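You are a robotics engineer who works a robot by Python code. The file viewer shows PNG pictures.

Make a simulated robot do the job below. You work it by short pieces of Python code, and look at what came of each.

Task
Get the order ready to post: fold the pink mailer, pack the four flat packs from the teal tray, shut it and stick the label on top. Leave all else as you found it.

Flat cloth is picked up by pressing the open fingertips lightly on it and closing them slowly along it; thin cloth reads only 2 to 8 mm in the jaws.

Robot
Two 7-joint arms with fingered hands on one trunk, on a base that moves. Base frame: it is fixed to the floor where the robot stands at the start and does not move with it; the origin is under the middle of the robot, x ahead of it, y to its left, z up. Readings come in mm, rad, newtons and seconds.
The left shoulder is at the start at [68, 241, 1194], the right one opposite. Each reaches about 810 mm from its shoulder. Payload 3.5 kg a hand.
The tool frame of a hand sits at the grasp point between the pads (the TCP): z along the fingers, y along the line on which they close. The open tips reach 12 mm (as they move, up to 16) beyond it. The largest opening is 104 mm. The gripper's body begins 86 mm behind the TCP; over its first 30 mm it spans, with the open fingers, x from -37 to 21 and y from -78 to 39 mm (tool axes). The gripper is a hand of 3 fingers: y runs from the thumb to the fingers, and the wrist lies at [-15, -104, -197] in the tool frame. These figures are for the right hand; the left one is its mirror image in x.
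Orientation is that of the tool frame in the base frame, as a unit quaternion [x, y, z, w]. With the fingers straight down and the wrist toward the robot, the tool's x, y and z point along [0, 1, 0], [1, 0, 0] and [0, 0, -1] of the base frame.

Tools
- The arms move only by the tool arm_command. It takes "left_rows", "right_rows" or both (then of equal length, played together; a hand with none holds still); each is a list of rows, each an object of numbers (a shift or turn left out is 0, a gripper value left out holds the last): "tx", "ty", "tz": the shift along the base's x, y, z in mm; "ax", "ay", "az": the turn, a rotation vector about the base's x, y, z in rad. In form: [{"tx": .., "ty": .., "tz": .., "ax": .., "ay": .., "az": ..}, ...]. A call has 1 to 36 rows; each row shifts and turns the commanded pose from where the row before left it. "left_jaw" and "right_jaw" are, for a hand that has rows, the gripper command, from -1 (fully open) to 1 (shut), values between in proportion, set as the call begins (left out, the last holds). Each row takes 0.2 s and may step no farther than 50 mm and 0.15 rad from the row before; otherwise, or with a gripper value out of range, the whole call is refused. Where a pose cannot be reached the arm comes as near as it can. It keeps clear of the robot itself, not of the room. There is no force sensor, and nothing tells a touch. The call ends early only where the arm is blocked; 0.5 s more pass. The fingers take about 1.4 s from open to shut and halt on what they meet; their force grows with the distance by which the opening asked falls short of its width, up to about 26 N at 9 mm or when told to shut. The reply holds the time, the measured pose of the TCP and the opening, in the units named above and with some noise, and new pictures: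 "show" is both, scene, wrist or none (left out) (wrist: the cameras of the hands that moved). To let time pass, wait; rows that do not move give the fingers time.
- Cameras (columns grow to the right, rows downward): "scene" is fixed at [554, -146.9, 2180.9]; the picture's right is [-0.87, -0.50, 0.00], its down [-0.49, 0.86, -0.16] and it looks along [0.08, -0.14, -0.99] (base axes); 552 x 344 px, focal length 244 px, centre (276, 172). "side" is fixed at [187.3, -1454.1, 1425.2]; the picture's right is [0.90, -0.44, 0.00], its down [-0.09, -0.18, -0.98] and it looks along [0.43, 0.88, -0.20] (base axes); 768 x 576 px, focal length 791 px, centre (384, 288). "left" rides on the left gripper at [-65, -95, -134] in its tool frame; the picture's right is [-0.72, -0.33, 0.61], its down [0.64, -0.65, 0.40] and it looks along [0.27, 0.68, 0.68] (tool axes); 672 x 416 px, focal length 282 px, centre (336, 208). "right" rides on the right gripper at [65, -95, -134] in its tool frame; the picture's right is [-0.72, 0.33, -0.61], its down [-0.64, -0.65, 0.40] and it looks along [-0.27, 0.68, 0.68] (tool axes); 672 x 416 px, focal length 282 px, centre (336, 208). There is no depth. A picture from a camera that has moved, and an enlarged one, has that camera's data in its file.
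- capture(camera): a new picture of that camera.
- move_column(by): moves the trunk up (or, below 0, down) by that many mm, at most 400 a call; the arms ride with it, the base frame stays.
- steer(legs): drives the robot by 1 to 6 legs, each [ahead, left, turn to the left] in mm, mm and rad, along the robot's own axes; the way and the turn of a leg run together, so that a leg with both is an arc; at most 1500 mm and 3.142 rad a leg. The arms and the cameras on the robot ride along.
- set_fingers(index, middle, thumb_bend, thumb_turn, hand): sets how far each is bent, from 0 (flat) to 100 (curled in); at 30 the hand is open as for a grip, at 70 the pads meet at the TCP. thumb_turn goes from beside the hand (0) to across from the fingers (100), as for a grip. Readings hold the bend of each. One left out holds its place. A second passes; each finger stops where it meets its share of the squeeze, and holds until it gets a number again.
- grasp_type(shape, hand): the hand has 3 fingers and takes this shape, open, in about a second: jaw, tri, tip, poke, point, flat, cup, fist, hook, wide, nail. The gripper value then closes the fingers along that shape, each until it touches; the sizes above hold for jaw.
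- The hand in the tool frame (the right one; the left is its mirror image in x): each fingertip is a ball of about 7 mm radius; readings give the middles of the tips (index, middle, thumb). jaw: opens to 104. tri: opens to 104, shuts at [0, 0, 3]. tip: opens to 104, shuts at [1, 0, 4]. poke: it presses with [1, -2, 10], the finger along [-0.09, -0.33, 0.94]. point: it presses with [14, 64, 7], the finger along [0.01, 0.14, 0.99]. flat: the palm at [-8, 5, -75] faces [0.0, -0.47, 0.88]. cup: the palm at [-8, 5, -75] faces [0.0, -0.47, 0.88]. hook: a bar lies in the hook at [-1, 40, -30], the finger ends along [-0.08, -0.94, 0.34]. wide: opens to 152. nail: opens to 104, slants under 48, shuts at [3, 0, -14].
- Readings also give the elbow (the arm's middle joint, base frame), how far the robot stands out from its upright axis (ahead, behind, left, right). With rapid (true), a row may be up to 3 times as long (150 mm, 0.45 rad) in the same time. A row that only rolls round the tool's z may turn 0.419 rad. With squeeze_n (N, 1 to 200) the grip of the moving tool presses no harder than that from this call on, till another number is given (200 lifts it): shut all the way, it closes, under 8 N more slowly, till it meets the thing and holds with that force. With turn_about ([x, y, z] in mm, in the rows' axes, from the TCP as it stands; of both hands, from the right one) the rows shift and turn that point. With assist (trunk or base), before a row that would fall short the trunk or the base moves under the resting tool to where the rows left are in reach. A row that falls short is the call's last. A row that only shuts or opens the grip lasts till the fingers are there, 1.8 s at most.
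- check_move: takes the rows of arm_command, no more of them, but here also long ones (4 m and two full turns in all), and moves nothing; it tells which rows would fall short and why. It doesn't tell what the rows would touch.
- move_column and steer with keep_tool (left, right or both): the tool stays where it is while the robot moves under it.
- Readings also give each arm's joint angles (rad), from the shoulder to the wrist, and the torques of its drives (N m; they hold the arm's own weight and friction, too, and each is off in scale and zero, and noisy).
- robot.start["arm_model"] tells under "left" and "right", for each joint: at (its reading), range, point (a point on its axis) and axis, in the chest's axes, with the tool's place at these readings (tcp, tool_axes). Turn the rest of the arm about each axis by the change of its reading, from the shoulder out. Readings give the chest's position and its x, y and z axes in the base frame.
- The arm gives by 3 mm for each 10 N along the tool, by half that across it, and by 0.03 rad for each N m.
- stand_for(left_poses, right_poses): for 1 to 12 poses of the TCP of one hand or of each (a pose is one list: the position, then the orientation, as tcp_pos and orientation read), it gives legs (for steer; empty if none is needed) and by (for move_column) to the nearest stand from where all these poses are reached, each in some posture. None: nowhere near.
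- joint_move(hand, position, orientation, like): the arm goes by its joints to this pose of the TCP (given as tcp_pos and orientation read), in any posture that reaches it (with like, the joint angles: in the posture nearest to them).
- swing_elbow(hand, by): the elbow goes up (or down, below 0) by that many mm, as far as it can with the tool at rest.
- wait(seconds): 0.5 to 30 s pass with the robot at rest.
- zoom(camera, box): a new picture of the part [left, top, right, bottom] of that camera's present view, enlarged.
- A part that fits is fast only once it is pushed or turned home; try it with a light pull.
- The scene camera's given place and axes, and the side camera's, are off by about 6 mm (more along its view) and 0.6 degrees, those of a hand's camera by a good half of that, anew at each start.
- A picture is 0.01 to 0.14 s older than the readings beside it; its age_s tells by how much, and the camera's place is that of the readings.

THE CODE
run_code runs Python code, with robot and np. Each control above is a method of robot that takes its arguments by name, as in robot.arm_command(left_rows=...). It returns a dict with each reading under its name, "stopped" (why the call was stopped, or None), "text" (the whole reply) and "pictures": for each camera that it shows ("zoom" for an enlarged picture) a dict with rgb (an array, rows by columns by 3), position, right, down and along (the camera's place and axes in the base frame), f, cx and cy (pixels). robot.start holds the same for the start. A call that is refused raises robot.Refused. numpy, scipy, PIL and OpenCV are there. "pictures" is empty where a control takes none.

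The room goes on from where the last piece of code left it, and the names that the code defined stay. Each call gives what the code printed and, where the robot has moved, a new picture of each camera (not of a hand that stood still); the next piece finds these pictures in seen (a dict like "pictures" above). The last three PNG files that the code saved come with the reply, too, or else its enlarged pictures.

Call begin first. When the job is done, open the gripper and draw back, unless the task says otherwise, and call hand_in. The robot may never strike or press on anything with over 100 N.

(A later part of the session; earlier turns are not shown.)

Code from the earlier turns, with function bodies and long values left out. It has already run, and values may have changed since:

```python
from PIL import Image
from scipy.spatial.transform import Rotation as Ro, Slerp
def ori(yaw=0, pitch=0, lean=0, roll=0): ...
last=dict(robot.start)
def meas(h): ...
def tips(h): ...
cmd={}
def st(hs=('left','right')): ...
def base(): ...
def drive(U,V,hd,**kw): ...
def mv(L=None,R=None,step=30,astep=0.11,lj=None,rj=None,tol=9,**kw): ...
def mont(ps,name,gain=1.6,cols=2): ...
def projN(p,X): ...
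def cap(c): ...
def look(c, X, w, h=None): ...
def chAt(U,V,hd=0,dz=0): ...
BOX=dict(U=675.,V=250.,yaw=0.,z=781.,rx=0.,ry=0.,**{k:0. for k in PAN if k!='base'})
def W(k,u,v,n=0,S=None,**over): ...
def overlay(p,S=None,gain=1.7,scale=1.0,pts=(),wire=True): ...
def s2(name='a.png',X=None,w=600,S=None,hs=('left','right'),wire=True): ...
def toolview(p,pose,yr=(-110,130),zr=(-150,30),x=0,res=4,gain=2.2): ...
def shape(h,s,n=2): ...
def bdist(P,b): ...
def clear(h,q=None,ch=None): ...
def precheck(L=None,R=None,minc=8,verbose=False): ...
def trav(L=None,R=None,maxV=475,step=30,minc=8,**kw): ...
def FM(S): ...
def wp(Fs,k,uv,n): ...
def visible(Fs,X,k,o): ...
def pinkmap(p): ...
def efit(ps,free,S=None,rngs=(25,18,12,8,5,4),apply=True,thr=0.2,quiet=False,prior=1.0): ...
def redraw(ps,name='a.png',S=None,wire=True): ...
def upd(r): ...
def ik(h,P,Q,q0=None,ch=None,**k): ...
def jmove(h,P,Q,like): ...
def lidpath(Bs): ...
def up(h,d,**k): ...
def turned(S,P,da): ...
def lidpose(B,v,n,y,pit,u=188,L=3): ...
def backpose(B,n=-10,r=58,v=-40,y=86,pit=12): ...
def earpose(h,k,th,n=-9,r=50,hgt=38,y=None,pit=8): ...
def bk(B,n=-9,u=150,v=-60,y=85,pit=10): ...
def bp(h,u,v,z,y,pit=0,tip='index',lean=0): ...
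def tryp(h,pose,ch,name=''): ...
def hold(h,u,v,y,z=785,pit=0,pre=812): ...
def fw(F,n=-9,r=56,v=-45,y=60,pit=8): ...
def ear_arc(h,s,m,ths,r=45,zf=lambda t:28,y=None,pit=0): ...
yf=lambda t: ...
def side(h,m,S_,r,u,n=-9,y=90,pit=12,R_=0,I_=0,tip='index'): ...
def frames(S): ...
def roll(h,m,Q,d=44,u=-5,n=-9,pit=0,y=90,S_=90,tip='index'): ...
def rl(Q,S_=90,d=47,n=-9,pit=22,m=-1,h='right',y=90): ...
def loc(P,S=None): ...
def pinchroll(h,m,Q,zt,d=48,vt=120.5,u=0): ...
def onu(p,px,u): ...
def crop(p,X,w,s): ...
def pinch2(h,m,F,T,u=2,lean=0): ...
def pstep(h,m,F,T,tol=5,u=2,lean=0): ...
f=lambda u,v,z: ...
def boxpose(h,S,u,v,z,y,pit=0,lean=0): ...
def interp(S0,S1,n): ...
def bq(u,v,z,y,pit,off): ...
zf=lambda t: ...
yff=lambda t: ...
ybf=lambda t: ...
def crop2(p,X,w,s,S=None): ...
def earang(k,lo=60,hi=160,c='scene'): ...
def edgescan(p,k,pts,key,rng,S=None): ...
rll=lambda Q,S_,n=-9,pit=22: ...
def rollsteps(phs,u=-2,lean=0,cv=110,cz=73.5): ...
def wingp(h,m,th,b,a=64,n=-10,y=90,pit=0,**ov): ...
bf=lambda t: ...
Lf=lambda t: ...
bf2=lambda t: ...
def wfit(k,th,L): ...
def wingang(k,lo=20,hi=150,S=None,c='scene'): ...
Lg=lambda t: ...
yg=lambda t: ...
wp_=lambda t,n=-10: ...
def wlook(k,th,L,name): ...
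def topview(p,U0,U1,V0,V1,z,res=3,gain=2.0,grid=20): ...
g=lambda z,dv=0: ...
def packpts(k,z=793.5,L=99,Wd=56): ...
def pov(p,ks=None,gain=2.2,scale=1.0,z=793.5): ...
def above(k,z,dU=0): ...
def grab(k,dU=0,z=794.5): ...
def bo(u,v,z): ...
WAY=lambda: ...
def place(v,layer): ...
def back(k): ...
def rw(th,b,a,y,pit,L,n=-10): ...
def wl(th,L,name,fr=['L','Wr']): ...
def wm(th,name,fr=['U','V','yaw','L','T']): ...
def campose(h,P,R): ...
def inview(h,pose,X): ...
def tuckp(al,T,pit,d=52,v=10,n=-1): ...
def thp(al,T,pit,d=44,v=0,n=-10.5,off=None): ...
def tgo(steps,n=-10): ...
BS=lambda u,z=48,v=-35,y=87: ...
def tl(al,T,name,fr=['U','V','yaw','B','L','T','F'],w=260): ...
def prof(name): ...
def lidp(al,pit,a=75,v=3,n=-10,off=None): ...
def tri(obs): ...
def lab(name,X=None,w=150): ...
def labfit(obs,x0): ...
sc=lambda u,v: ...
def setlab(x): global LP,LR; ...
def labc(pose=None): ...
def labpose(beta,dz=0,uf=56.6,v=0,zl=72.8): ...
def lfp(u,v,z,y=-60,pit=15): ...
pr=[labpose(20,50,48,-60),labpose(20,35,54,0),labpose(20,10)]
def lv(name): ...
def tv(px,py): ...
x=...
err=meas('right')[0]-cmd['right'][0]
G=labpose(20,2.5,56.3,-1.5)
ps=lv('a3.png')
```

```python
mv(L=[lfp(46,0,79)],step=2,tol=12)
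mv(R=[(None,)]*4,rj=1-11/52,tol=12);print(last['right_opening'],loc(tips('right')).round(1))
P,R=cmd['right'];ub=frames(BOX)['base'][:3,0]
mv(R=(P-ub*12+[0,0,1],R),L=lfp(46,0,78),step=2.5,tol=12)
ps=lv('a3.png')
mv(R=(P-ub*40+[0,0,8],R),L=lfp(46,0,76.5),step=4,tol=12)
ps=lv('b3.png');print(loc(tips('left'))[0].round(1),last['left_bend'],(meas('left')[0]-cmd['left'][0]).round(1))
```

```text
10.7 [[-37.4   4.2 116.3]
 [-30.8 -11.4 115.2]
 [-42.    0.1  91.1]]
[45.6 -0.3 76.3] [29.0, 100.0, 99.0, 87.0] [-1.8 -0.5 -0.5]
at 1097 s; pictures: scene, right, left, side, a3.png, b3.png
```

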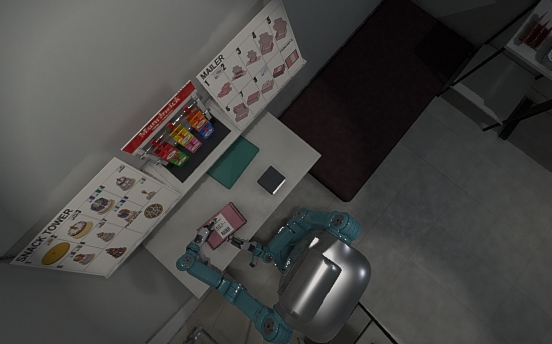

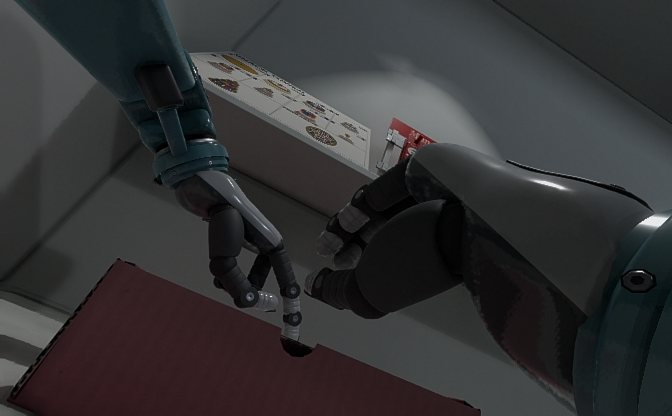

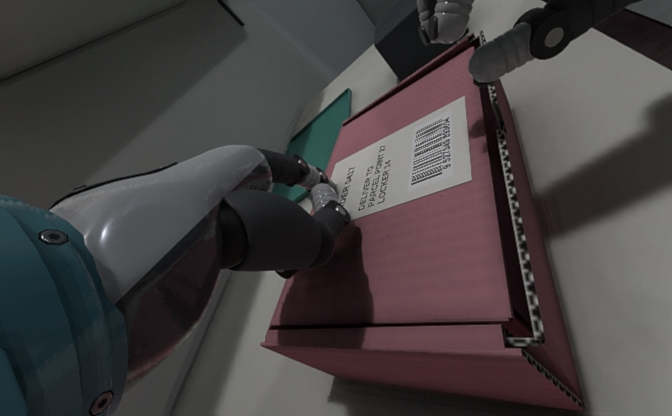

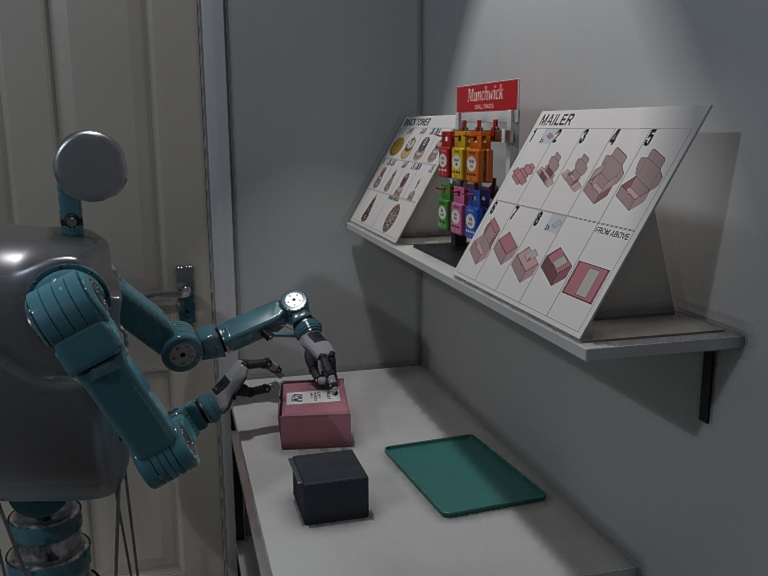

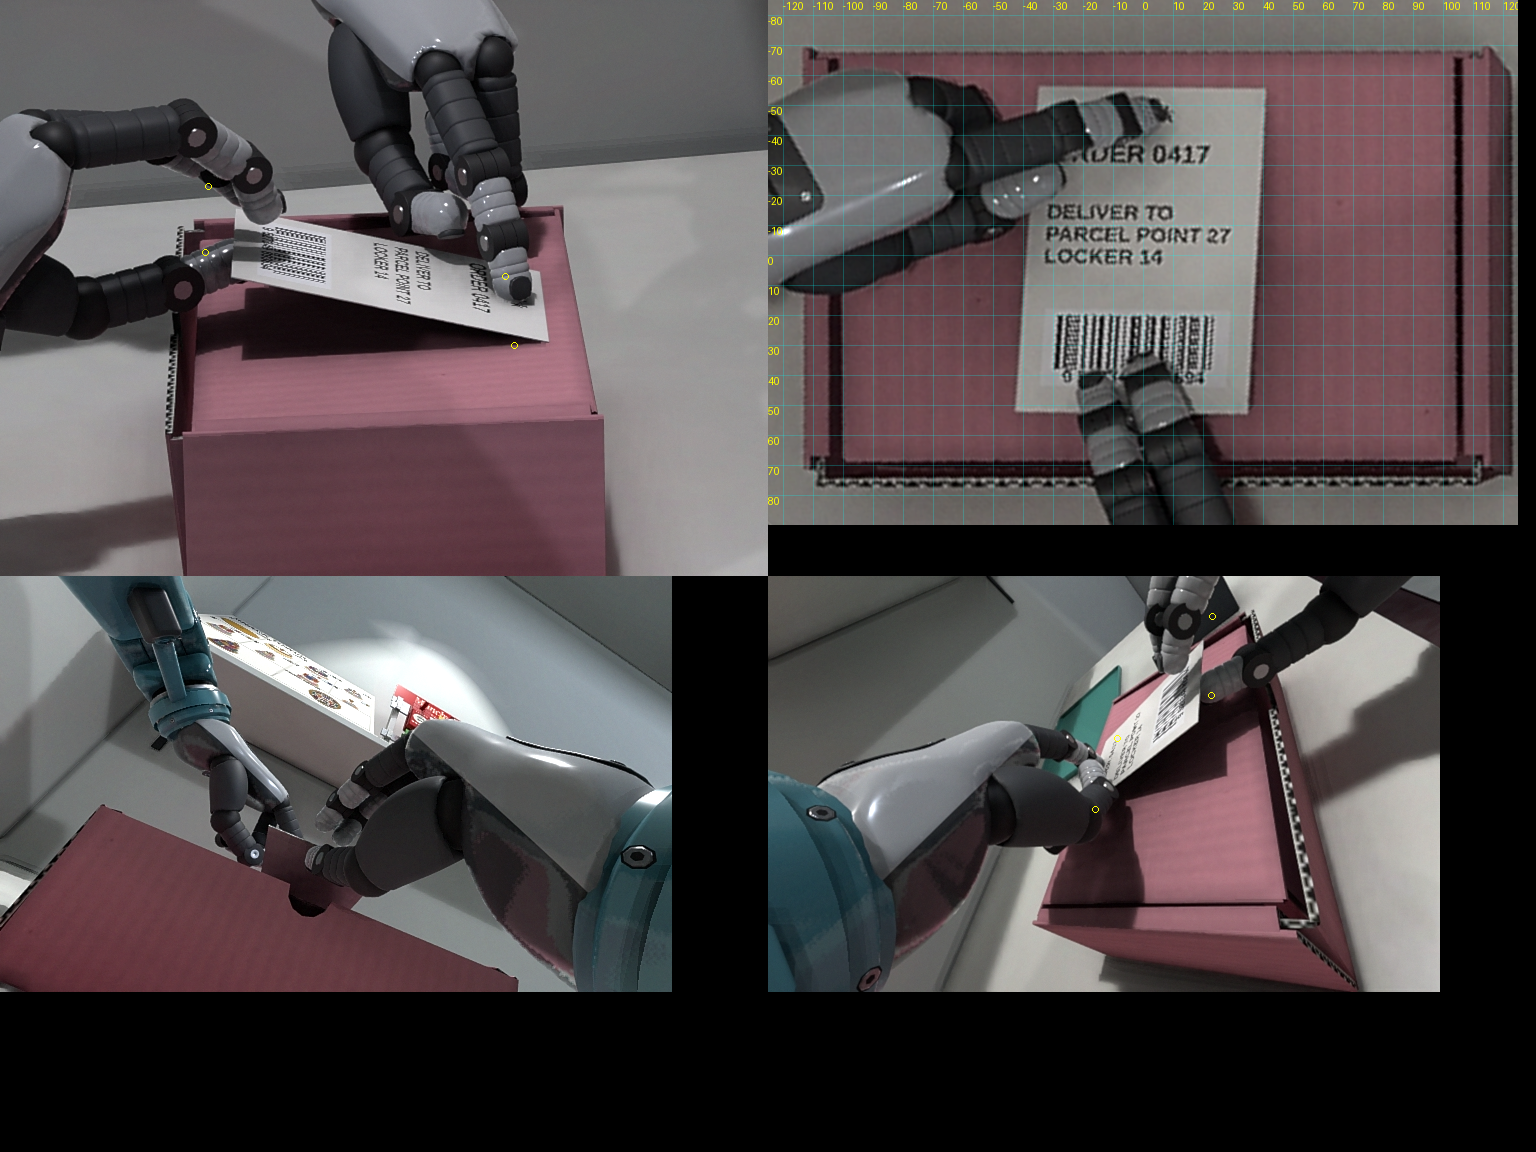

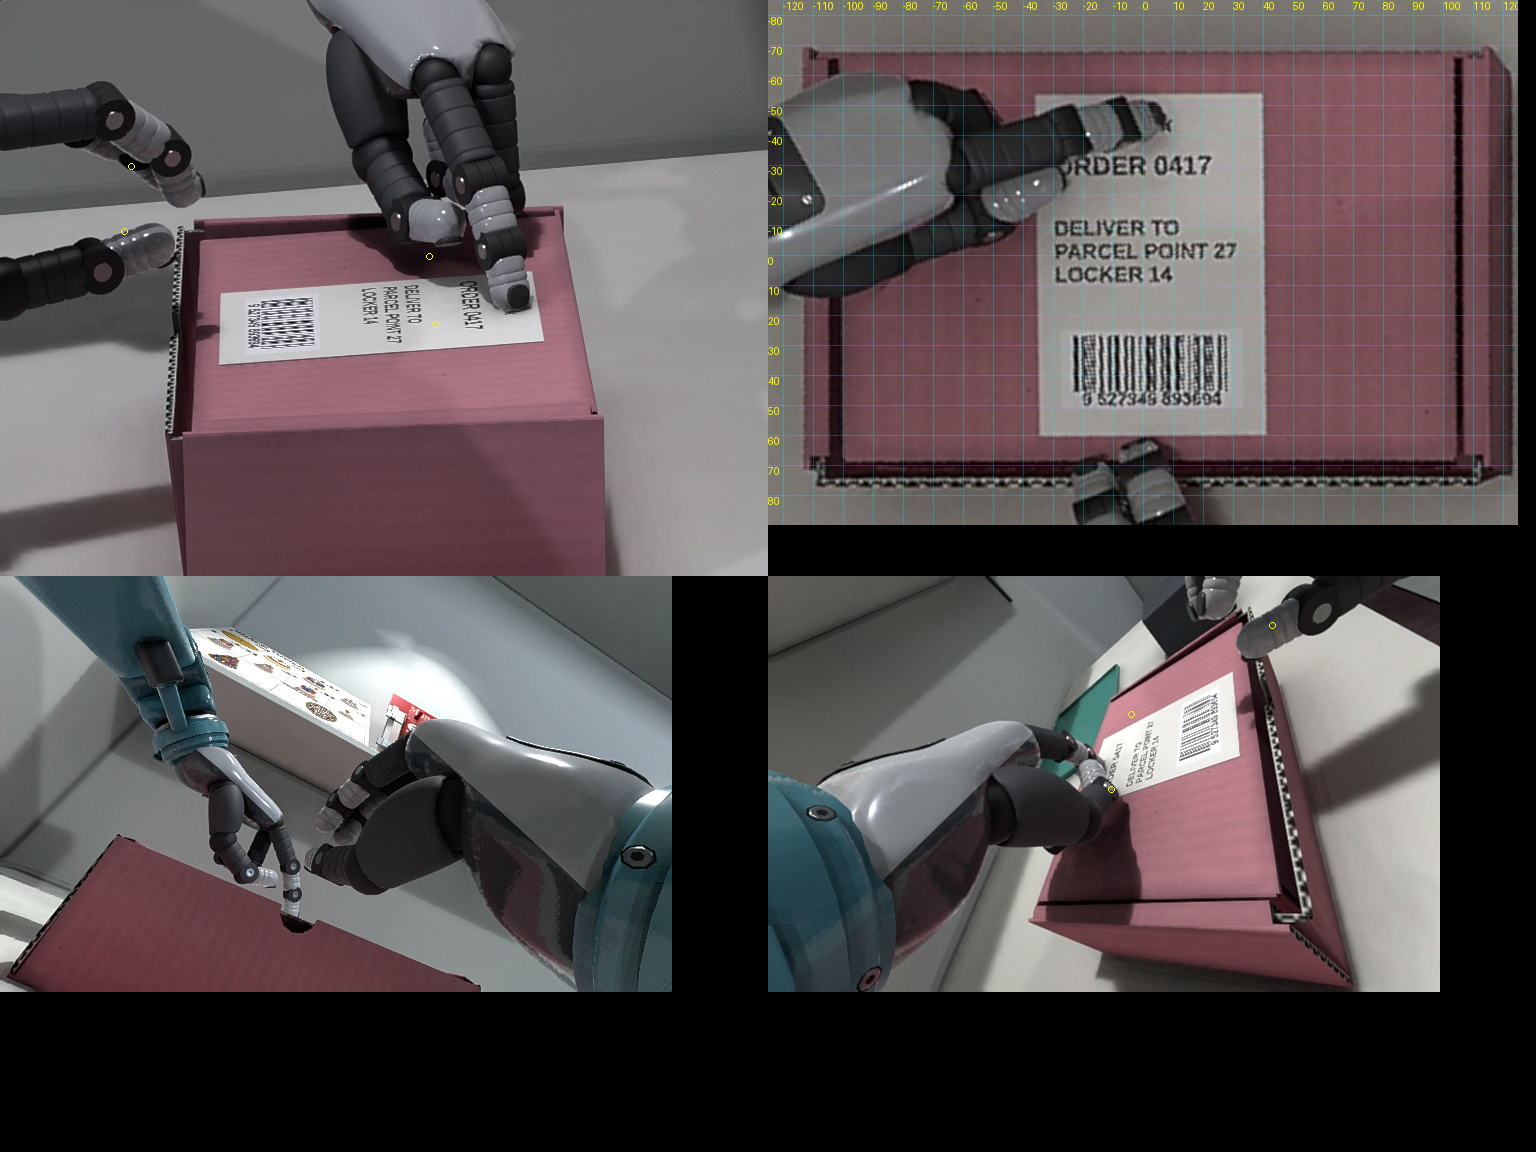

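```python
P,R=cmd['right']
pr=[(P-ub*30+[0,-30,30],R),(np.array([640,20,960.]),ori(20,70))]
precheck(R=pr,verbose=True);mv(R=pr,step=20);print(clear('right'))
zs=lambda u:77+(u-46)*0.035
def press(u,v,d=4.5,first=False):
    if not first: mv(L=lfp(u,v,zs(u)+9),step=15)
    t0=np.array(last['left_joint torques'])
    mv(L=lfp(u,v,zs(u)-d),step=3,tol=12);upd(robot.wait(seconds=0.8))
    print(u,v,'tip',loc(tips('left'))[0].round(1),'asked z %.1f'%(zs(u)-d),'bend',last['left_bend'][0],'err',(meas('left')[0]-cmd['left'][0]).round(1),'dtau',(np.array(last['left_joint torques'])-t0).round(1))
    mv(L=lfp(u,v,zs(u)+9),step=5,tol=12)
press(46,0,first=True);press(0,0)
ps=lv('a3.png')
```

```text
right min clear (77, 'table', 'wrist') margin 10 end elbow [ 434. -349.  941.] [ 35.  42. -85. 134. 102.  72. -88.]
(109, 'printer', 'wrist')
46 0 tip [46.6 -1.  76.8] asked z 72.5 bend 28.0 err [-1.4 -0.2  2.7] dtau [-1.7 -0.  -0.8 -0.8 -0.8  0.1 -0.1]
0 0 tip [ 2.4 -2.  74.5] asked z 70.9 bend 28.0 err [ 0.8 -0.7  2.1] dtau [-3.5 -0.2 -1.3 -1.1 -1.5 -0.4 -0.2]
at 1107 s; pictures: scene, right, left, side, a3.png
```

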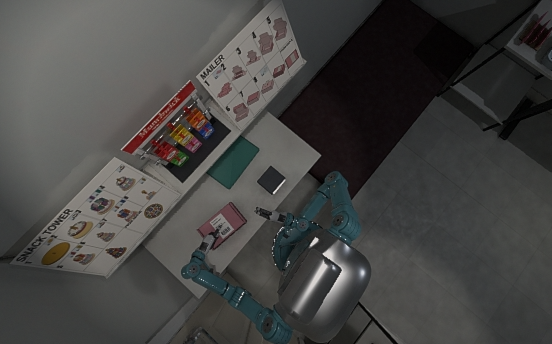

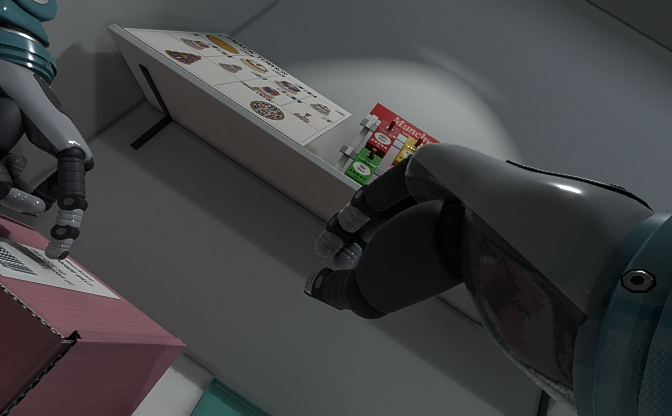

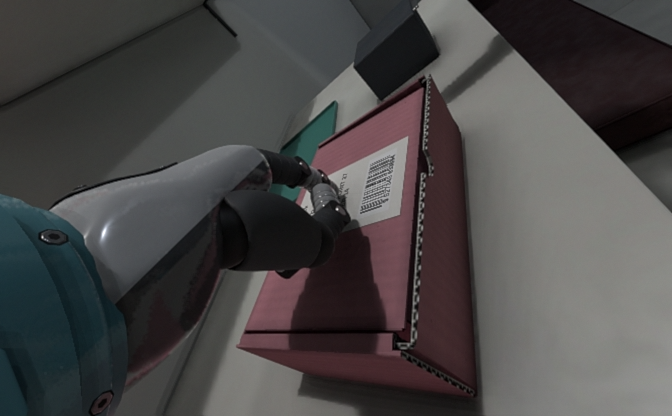

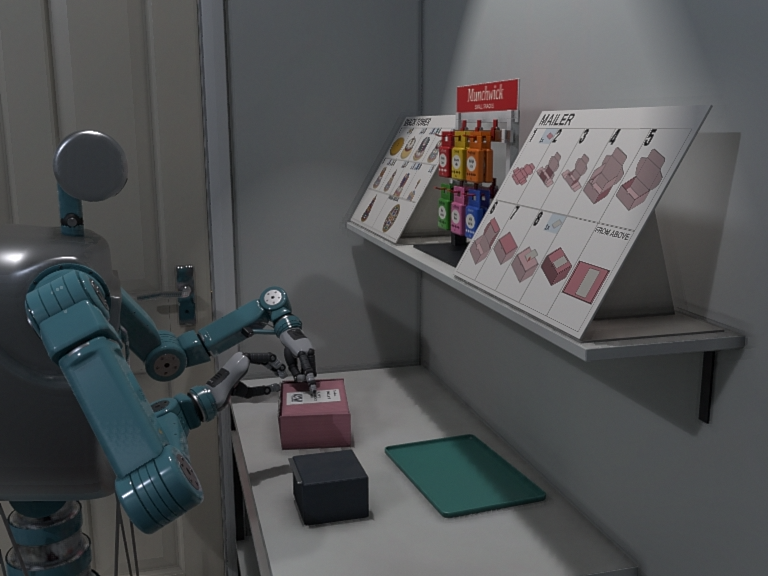

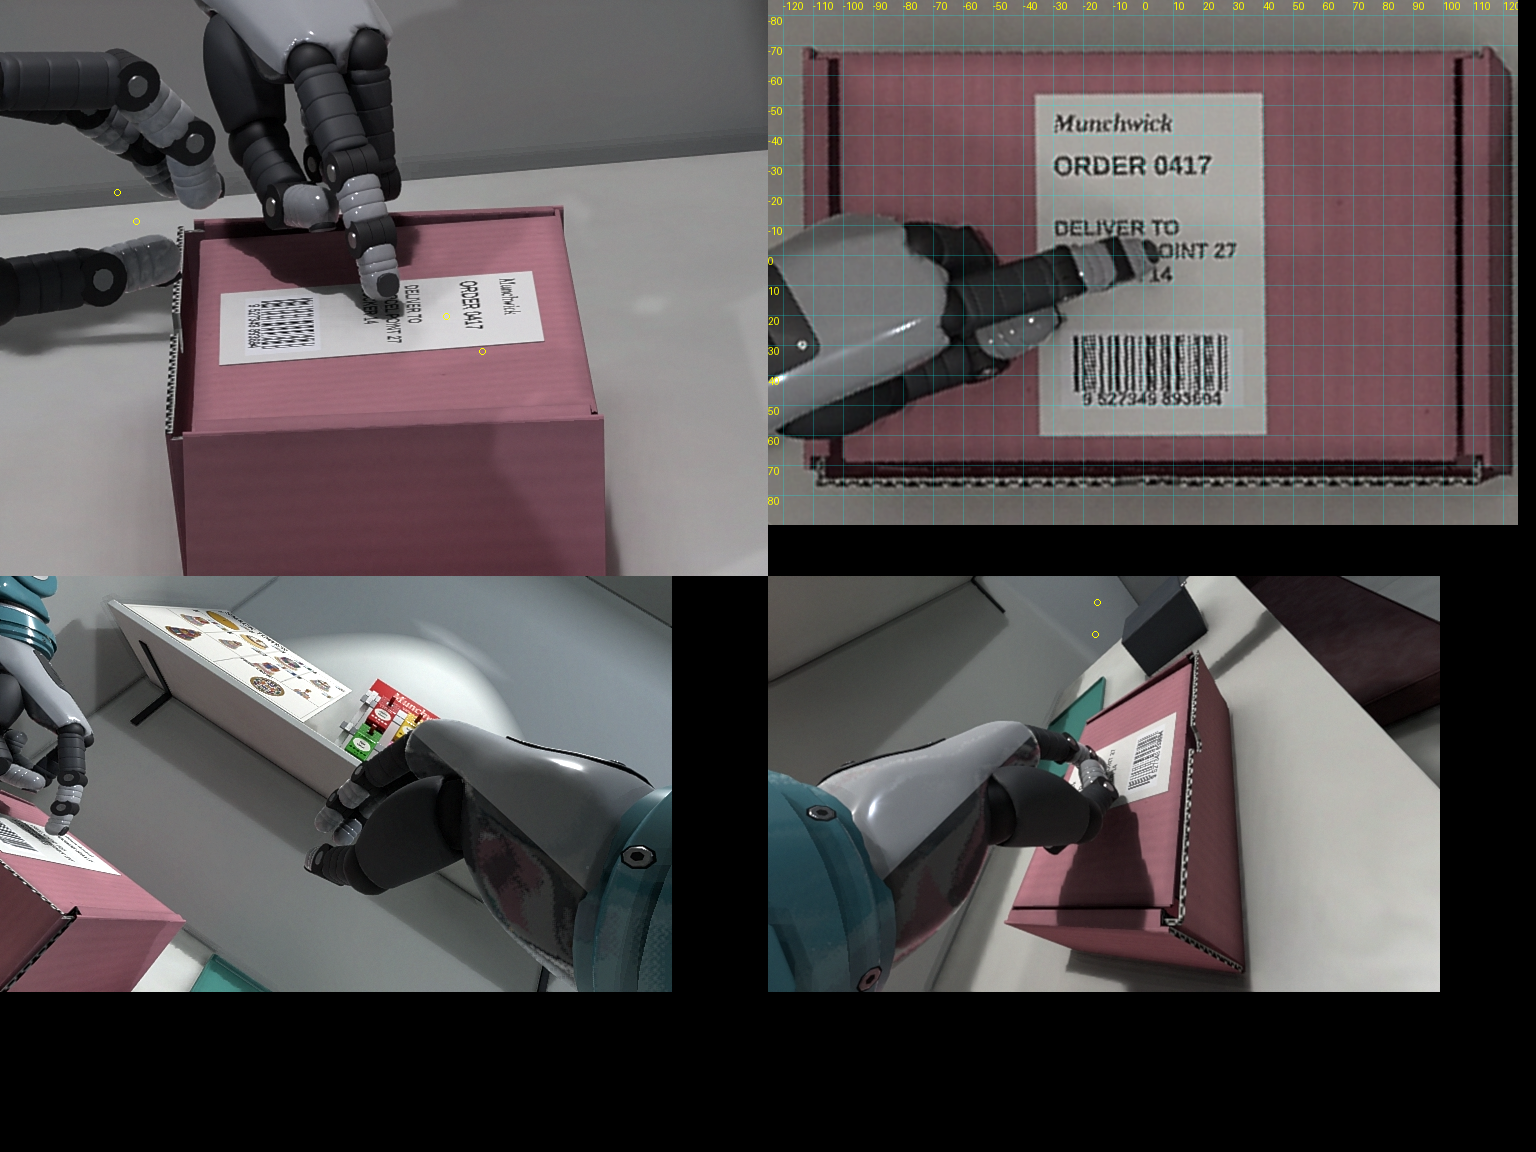

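```python
for u,v in[(42,-27),(42,25),(-47,25),(-47,0),(-47,-27),(0,-27),(0,25)]: press(u,v,5)
mv(L=lfp(-5,0,zs(-5)+9),step=15);mv(L=lfp(-5,0,zs(-5)-2.8),step=3,tol=12)
a=loc(tips('left'))[0]
mv(L=lfp(4,0,zs(4)-2.8),step=2,tol=12);print('rub',a.round(1),loc(tips('left'))[0].round(1),(meas('left')[0]-cmd['left'][0]).round(1))
mv(L=lfp(4,0,zs(4)+25),step=5,tol=12)
ps=lv('a3.png')
```

```text
42 -27 tip [ 42.4 -28.5  77.6] asked z 71.9 bend 28.0 err [-1.3 -0.4  4.3] dtau [-3.2 -0.1 -1.9 -1.4 -1.3 -0.7 -0.1]
42 25 tip [42.1 23.  76.1] asked z 71.9 bend 28.0 err [-0.6 -0.3  2.5] dtau [-3.5 -0.6 -1.7 -1.  -1.4 -0.3 -0.1]
-47 25 tip [-46.2  23.   74.2] asked z 68.7 bend 27.0 err [-1.3 -1.   3.1] dtau [-3.2 -0.7 -1.6 -0.9 -1.5 -0.3 -0.1]
-47 0 tip [-46.7  -3.1  73.1] asked z 68.7 bend 28.0 err [-1.1 -1.   2.7] dtau [-3.  -0.4 -2.1 -0.8 -1.5 -0.8 -0.1]
-47 -27 tip [-46.9 -27.5  73.8] asked z 68.7 bend 28.0 err [-1.3  0.6  2.9] dtau [-2.4  0.6 -1.5 -1.2 -1.2 -0.7 -0.1]
0 -27 tip [  0.  -28.   74.9] asked z 70.4 bend 27.0 err [-1.   0.6  2.4] dtau [-3.4  0.2 -1.9 -1.2 -1.3 -0.6 -0.1]
0 25 tip [ 0.9 23.5 75. ] asked z 70.4 bend 28.0 err [-0.8  0.   2.3] dtau [-2.7  0.  -1.1 -1.  -1.1 -0.6 -0.1]
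rub [-4.4 -0.1 75.5] [ 4.  -1.  75.5] [-1.7 -0.7  1.9]
at 1143 s; pictures: scene, left, side, a3.png
```

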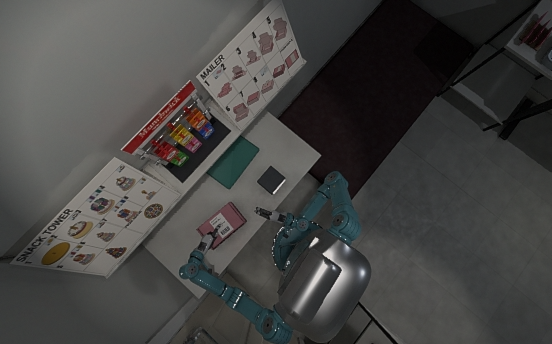

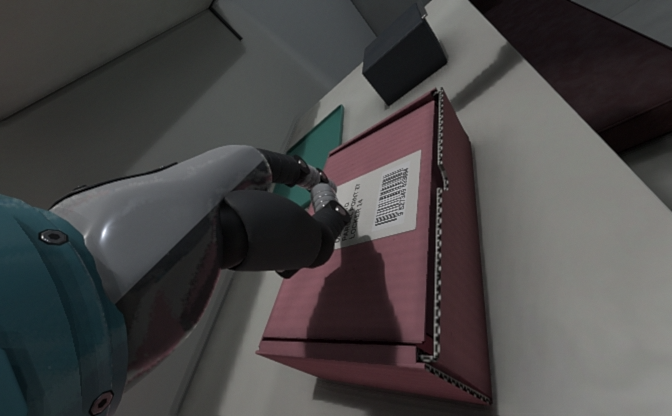

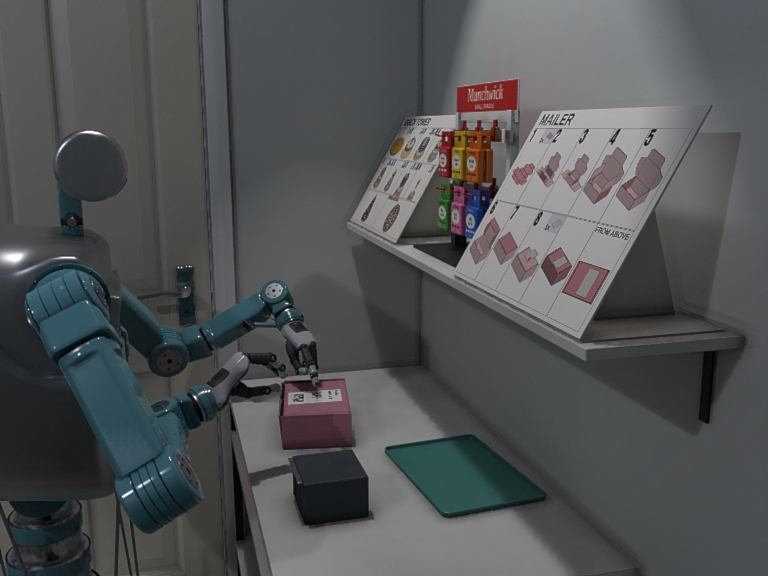

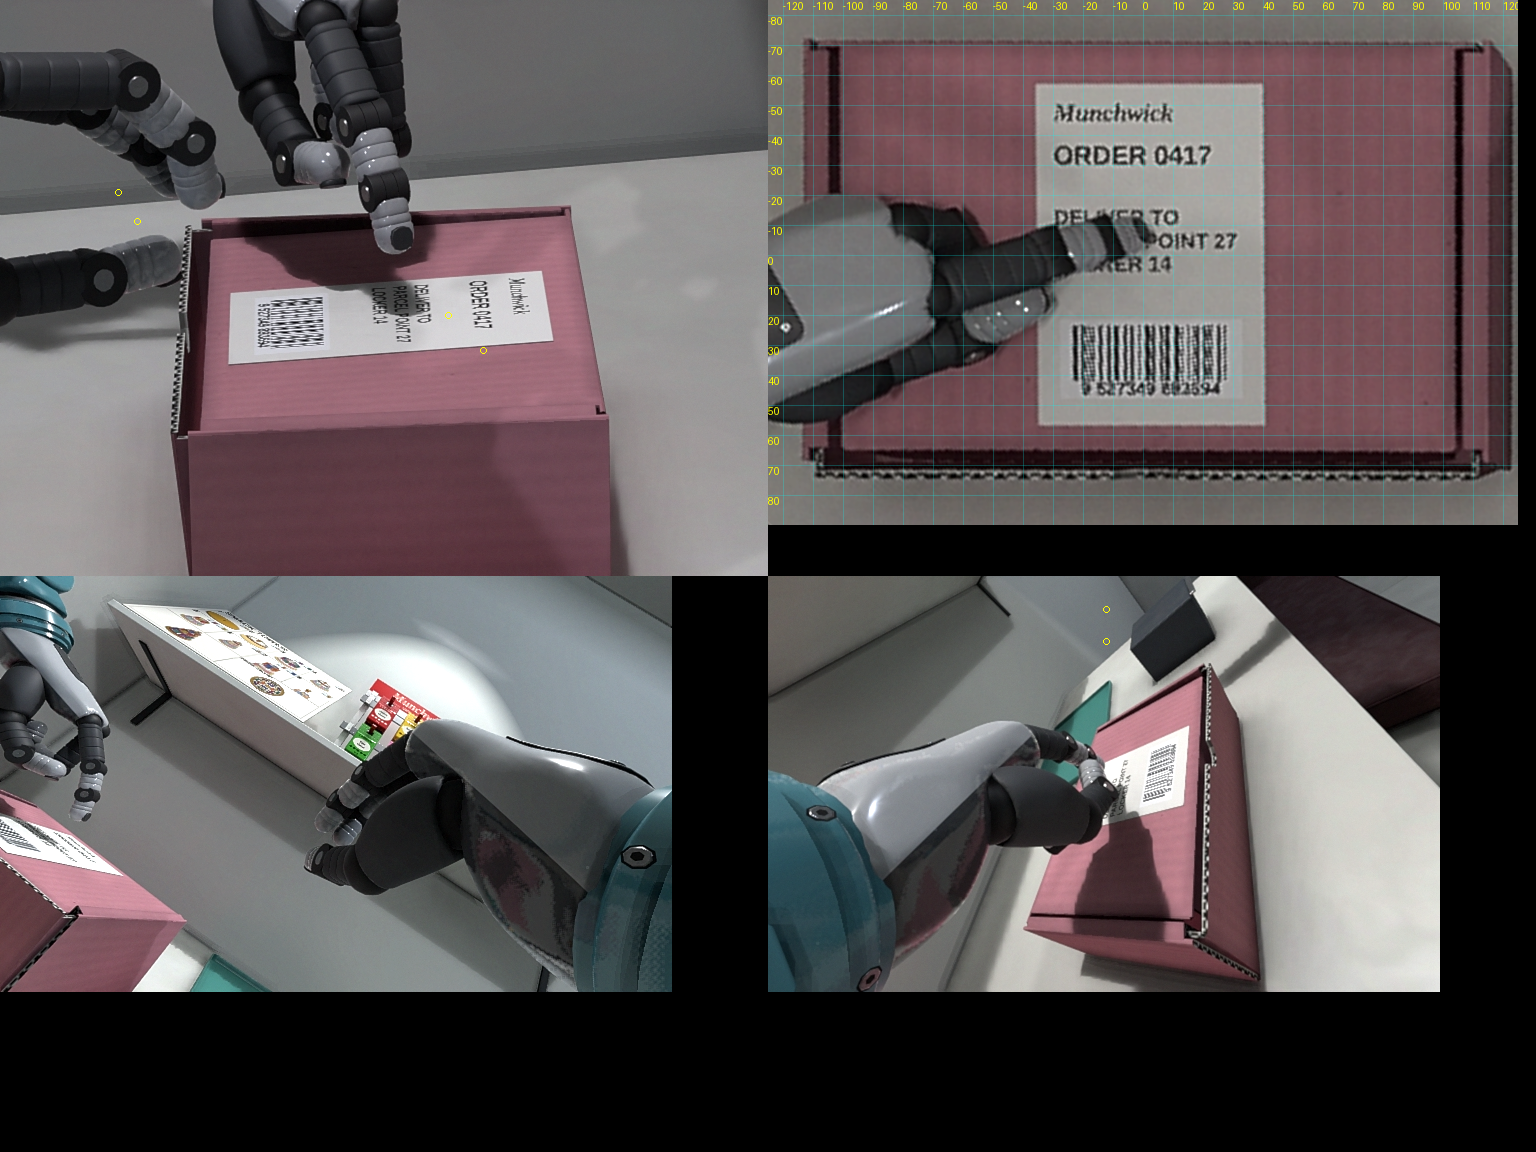

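```python
mv(L=lfp(4,20,150,-50),step=15)
pl_=[(np.array([680,330,965.]),ori(-25,22))]
trav(L=pl_,step=25)
b_,h_=base()
print([ (clear('left',None,chAt(b_[0]-s*130,b_[1]-s*45,np.degrees(h_))),clear('right',None,chAt(b_[0]-s*130,b_[1]-s*45,np.degrees(h_)))) for s in (0,.5,1)])
drive(b_[0]-130,b_[1]-45,np.degrees(h_))
shape('left','jaw');mv(L=[(None,)]*3,R=[(None,)]*3,lj=-1,rj=-1)
upd(robot.wait(seconds=8));st()
ps=s2('c1.png',wire=False);efit(ps[:2],['U','V','yaw','B','F'],thr=0.25)
S0_=robot.start['pictures']
def cr(a,box,k): return Image.fromarray(np.clip(a*1.7,0,255).astype(np.uint8)).crop(box).resize(((box[2]-box[0])*k,(box[3]-box[1])*k),Image.LANCZOS)
n1=robot.capture(camera='side')['pictures']['side']['rgb'];n2=robot.capture(camera='scene')['pictures']['scene']['rgb']
mont([cr(S0_['side']['rgb'],(220,60,740,540),1),cr(n1,(220,60,740,540),1),cr(S0_['scene']['rgb'],(100,60,330,290),2),cr(n2,(100,60,330,290),2)],'a3.png')
q=look('side',W('base',0,0,50),200);q2=look('scene',W('base',0,0,70),250)
mont([overlay(q,wire=False,gain=1.7),overlay(q2,wire=False,gain=1.7,scale=1.39)],'b3.png')
```

```text
{'left': ((87, 'handle', 'fore'), [365.0, 398.0, 887.0])}
[((87, 'handle', 'fore'), (110, 'printer', 'wrist')), ((109, 'handle', 'fore'), (156, 'printer', 'palm')), ((131, 'handle', 'fore'), (207, 'printer', 'palm'))]
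base [87.4 10.2] 4.897464253560944
left tcp [551.1 286.8 964.8] err [0.9 0.9 0.7] rot err 0.2 open 97.5 elbow [235.4 356.  886.5] q [ 24.  16.  14. 132.  46. -92. -14.]
   tips [[597.0, 257.2, 983.3], [606.4, 273.3, 983.1], [502.3, 310.2, 942.1]] bend [31.0, 30.0, 34.0, 97.0]
right tcp [511.4 -22.9 959.6] err [ 1.2  1.1 -0.9] rot err 0.2 open 100.6 elbow [ 306.9 -393.5  942.6] q [ 35.  42. -85. 133. 102.  72. -87.]
   tips [[530.7, -9.4, 1013.0], [537.5, -24.6, 1013.6], [494.3, -29.7, 902.1]] bend [32.0, 30.0, 30.0, 97.0]
efit U=743.9 V=214.1 yaw=-9.1 B=90.2 F=86.1 inl 390 / 481
at 1164 s; pictures: scene, right, left, side, c1.png, a3.png, b3.png
```

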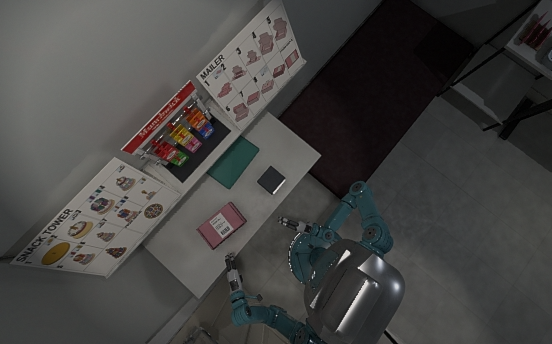

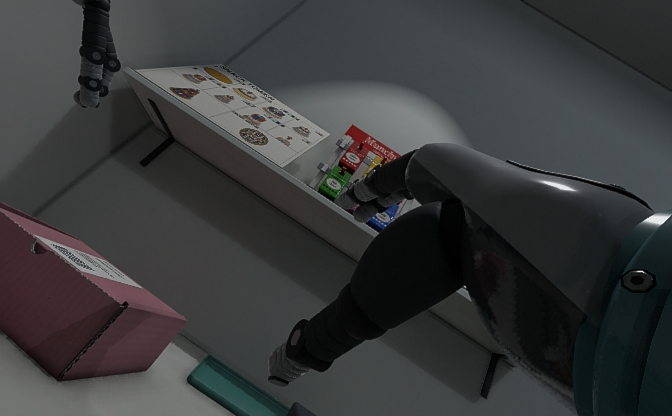

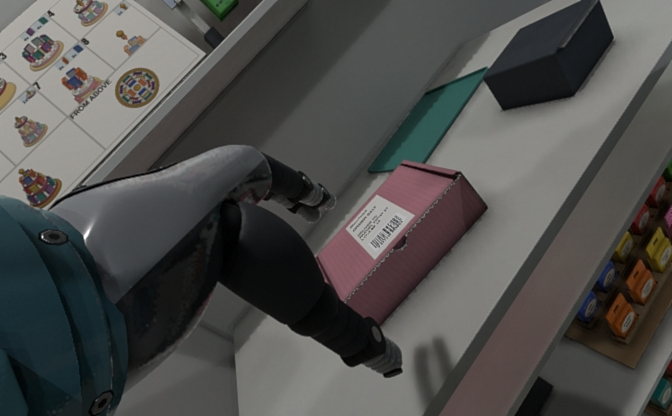

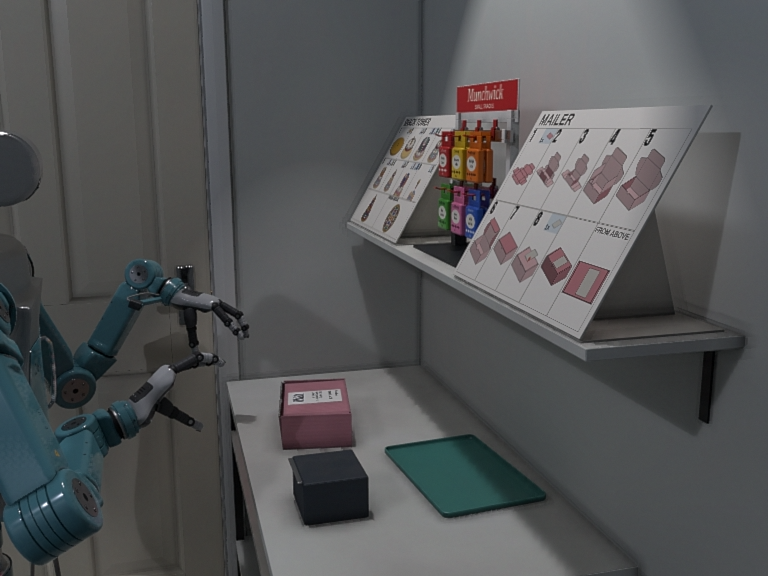

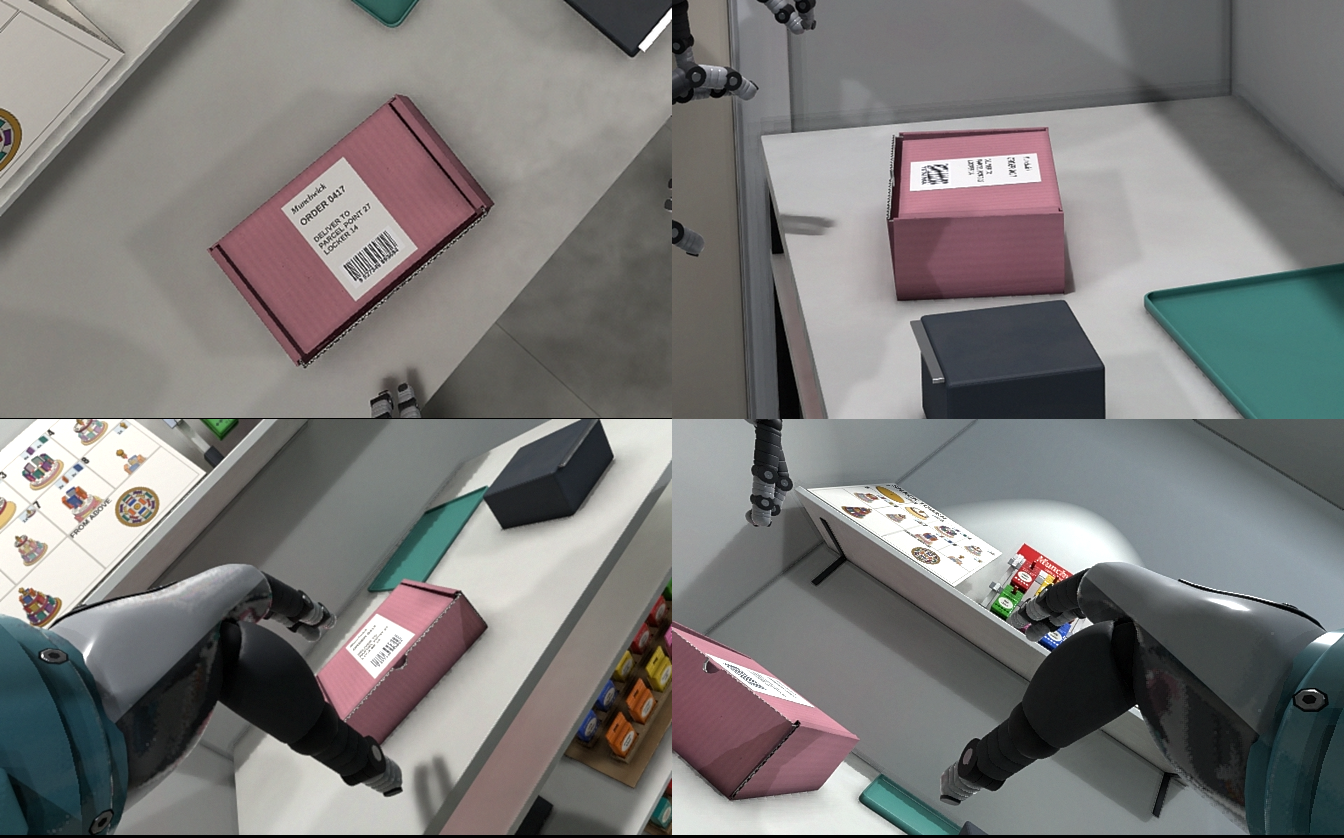

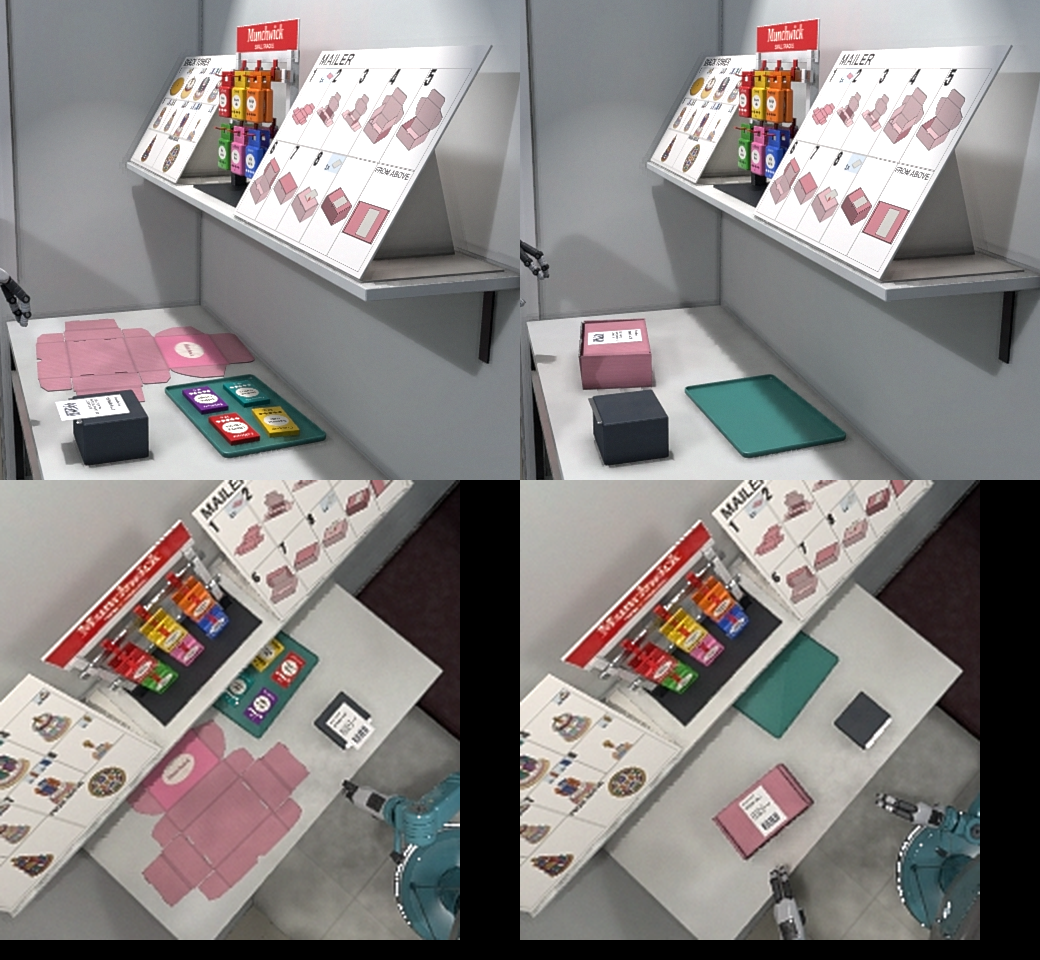

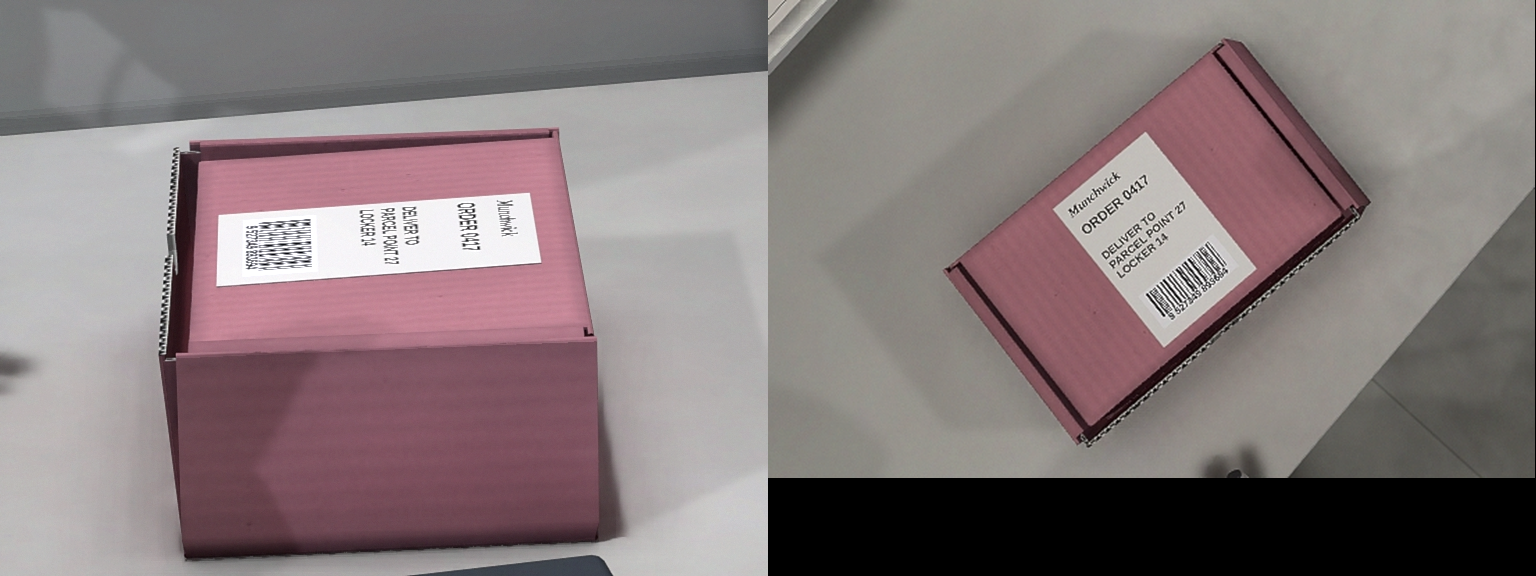

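Request:
hand_in()

```text
Handed in.
```

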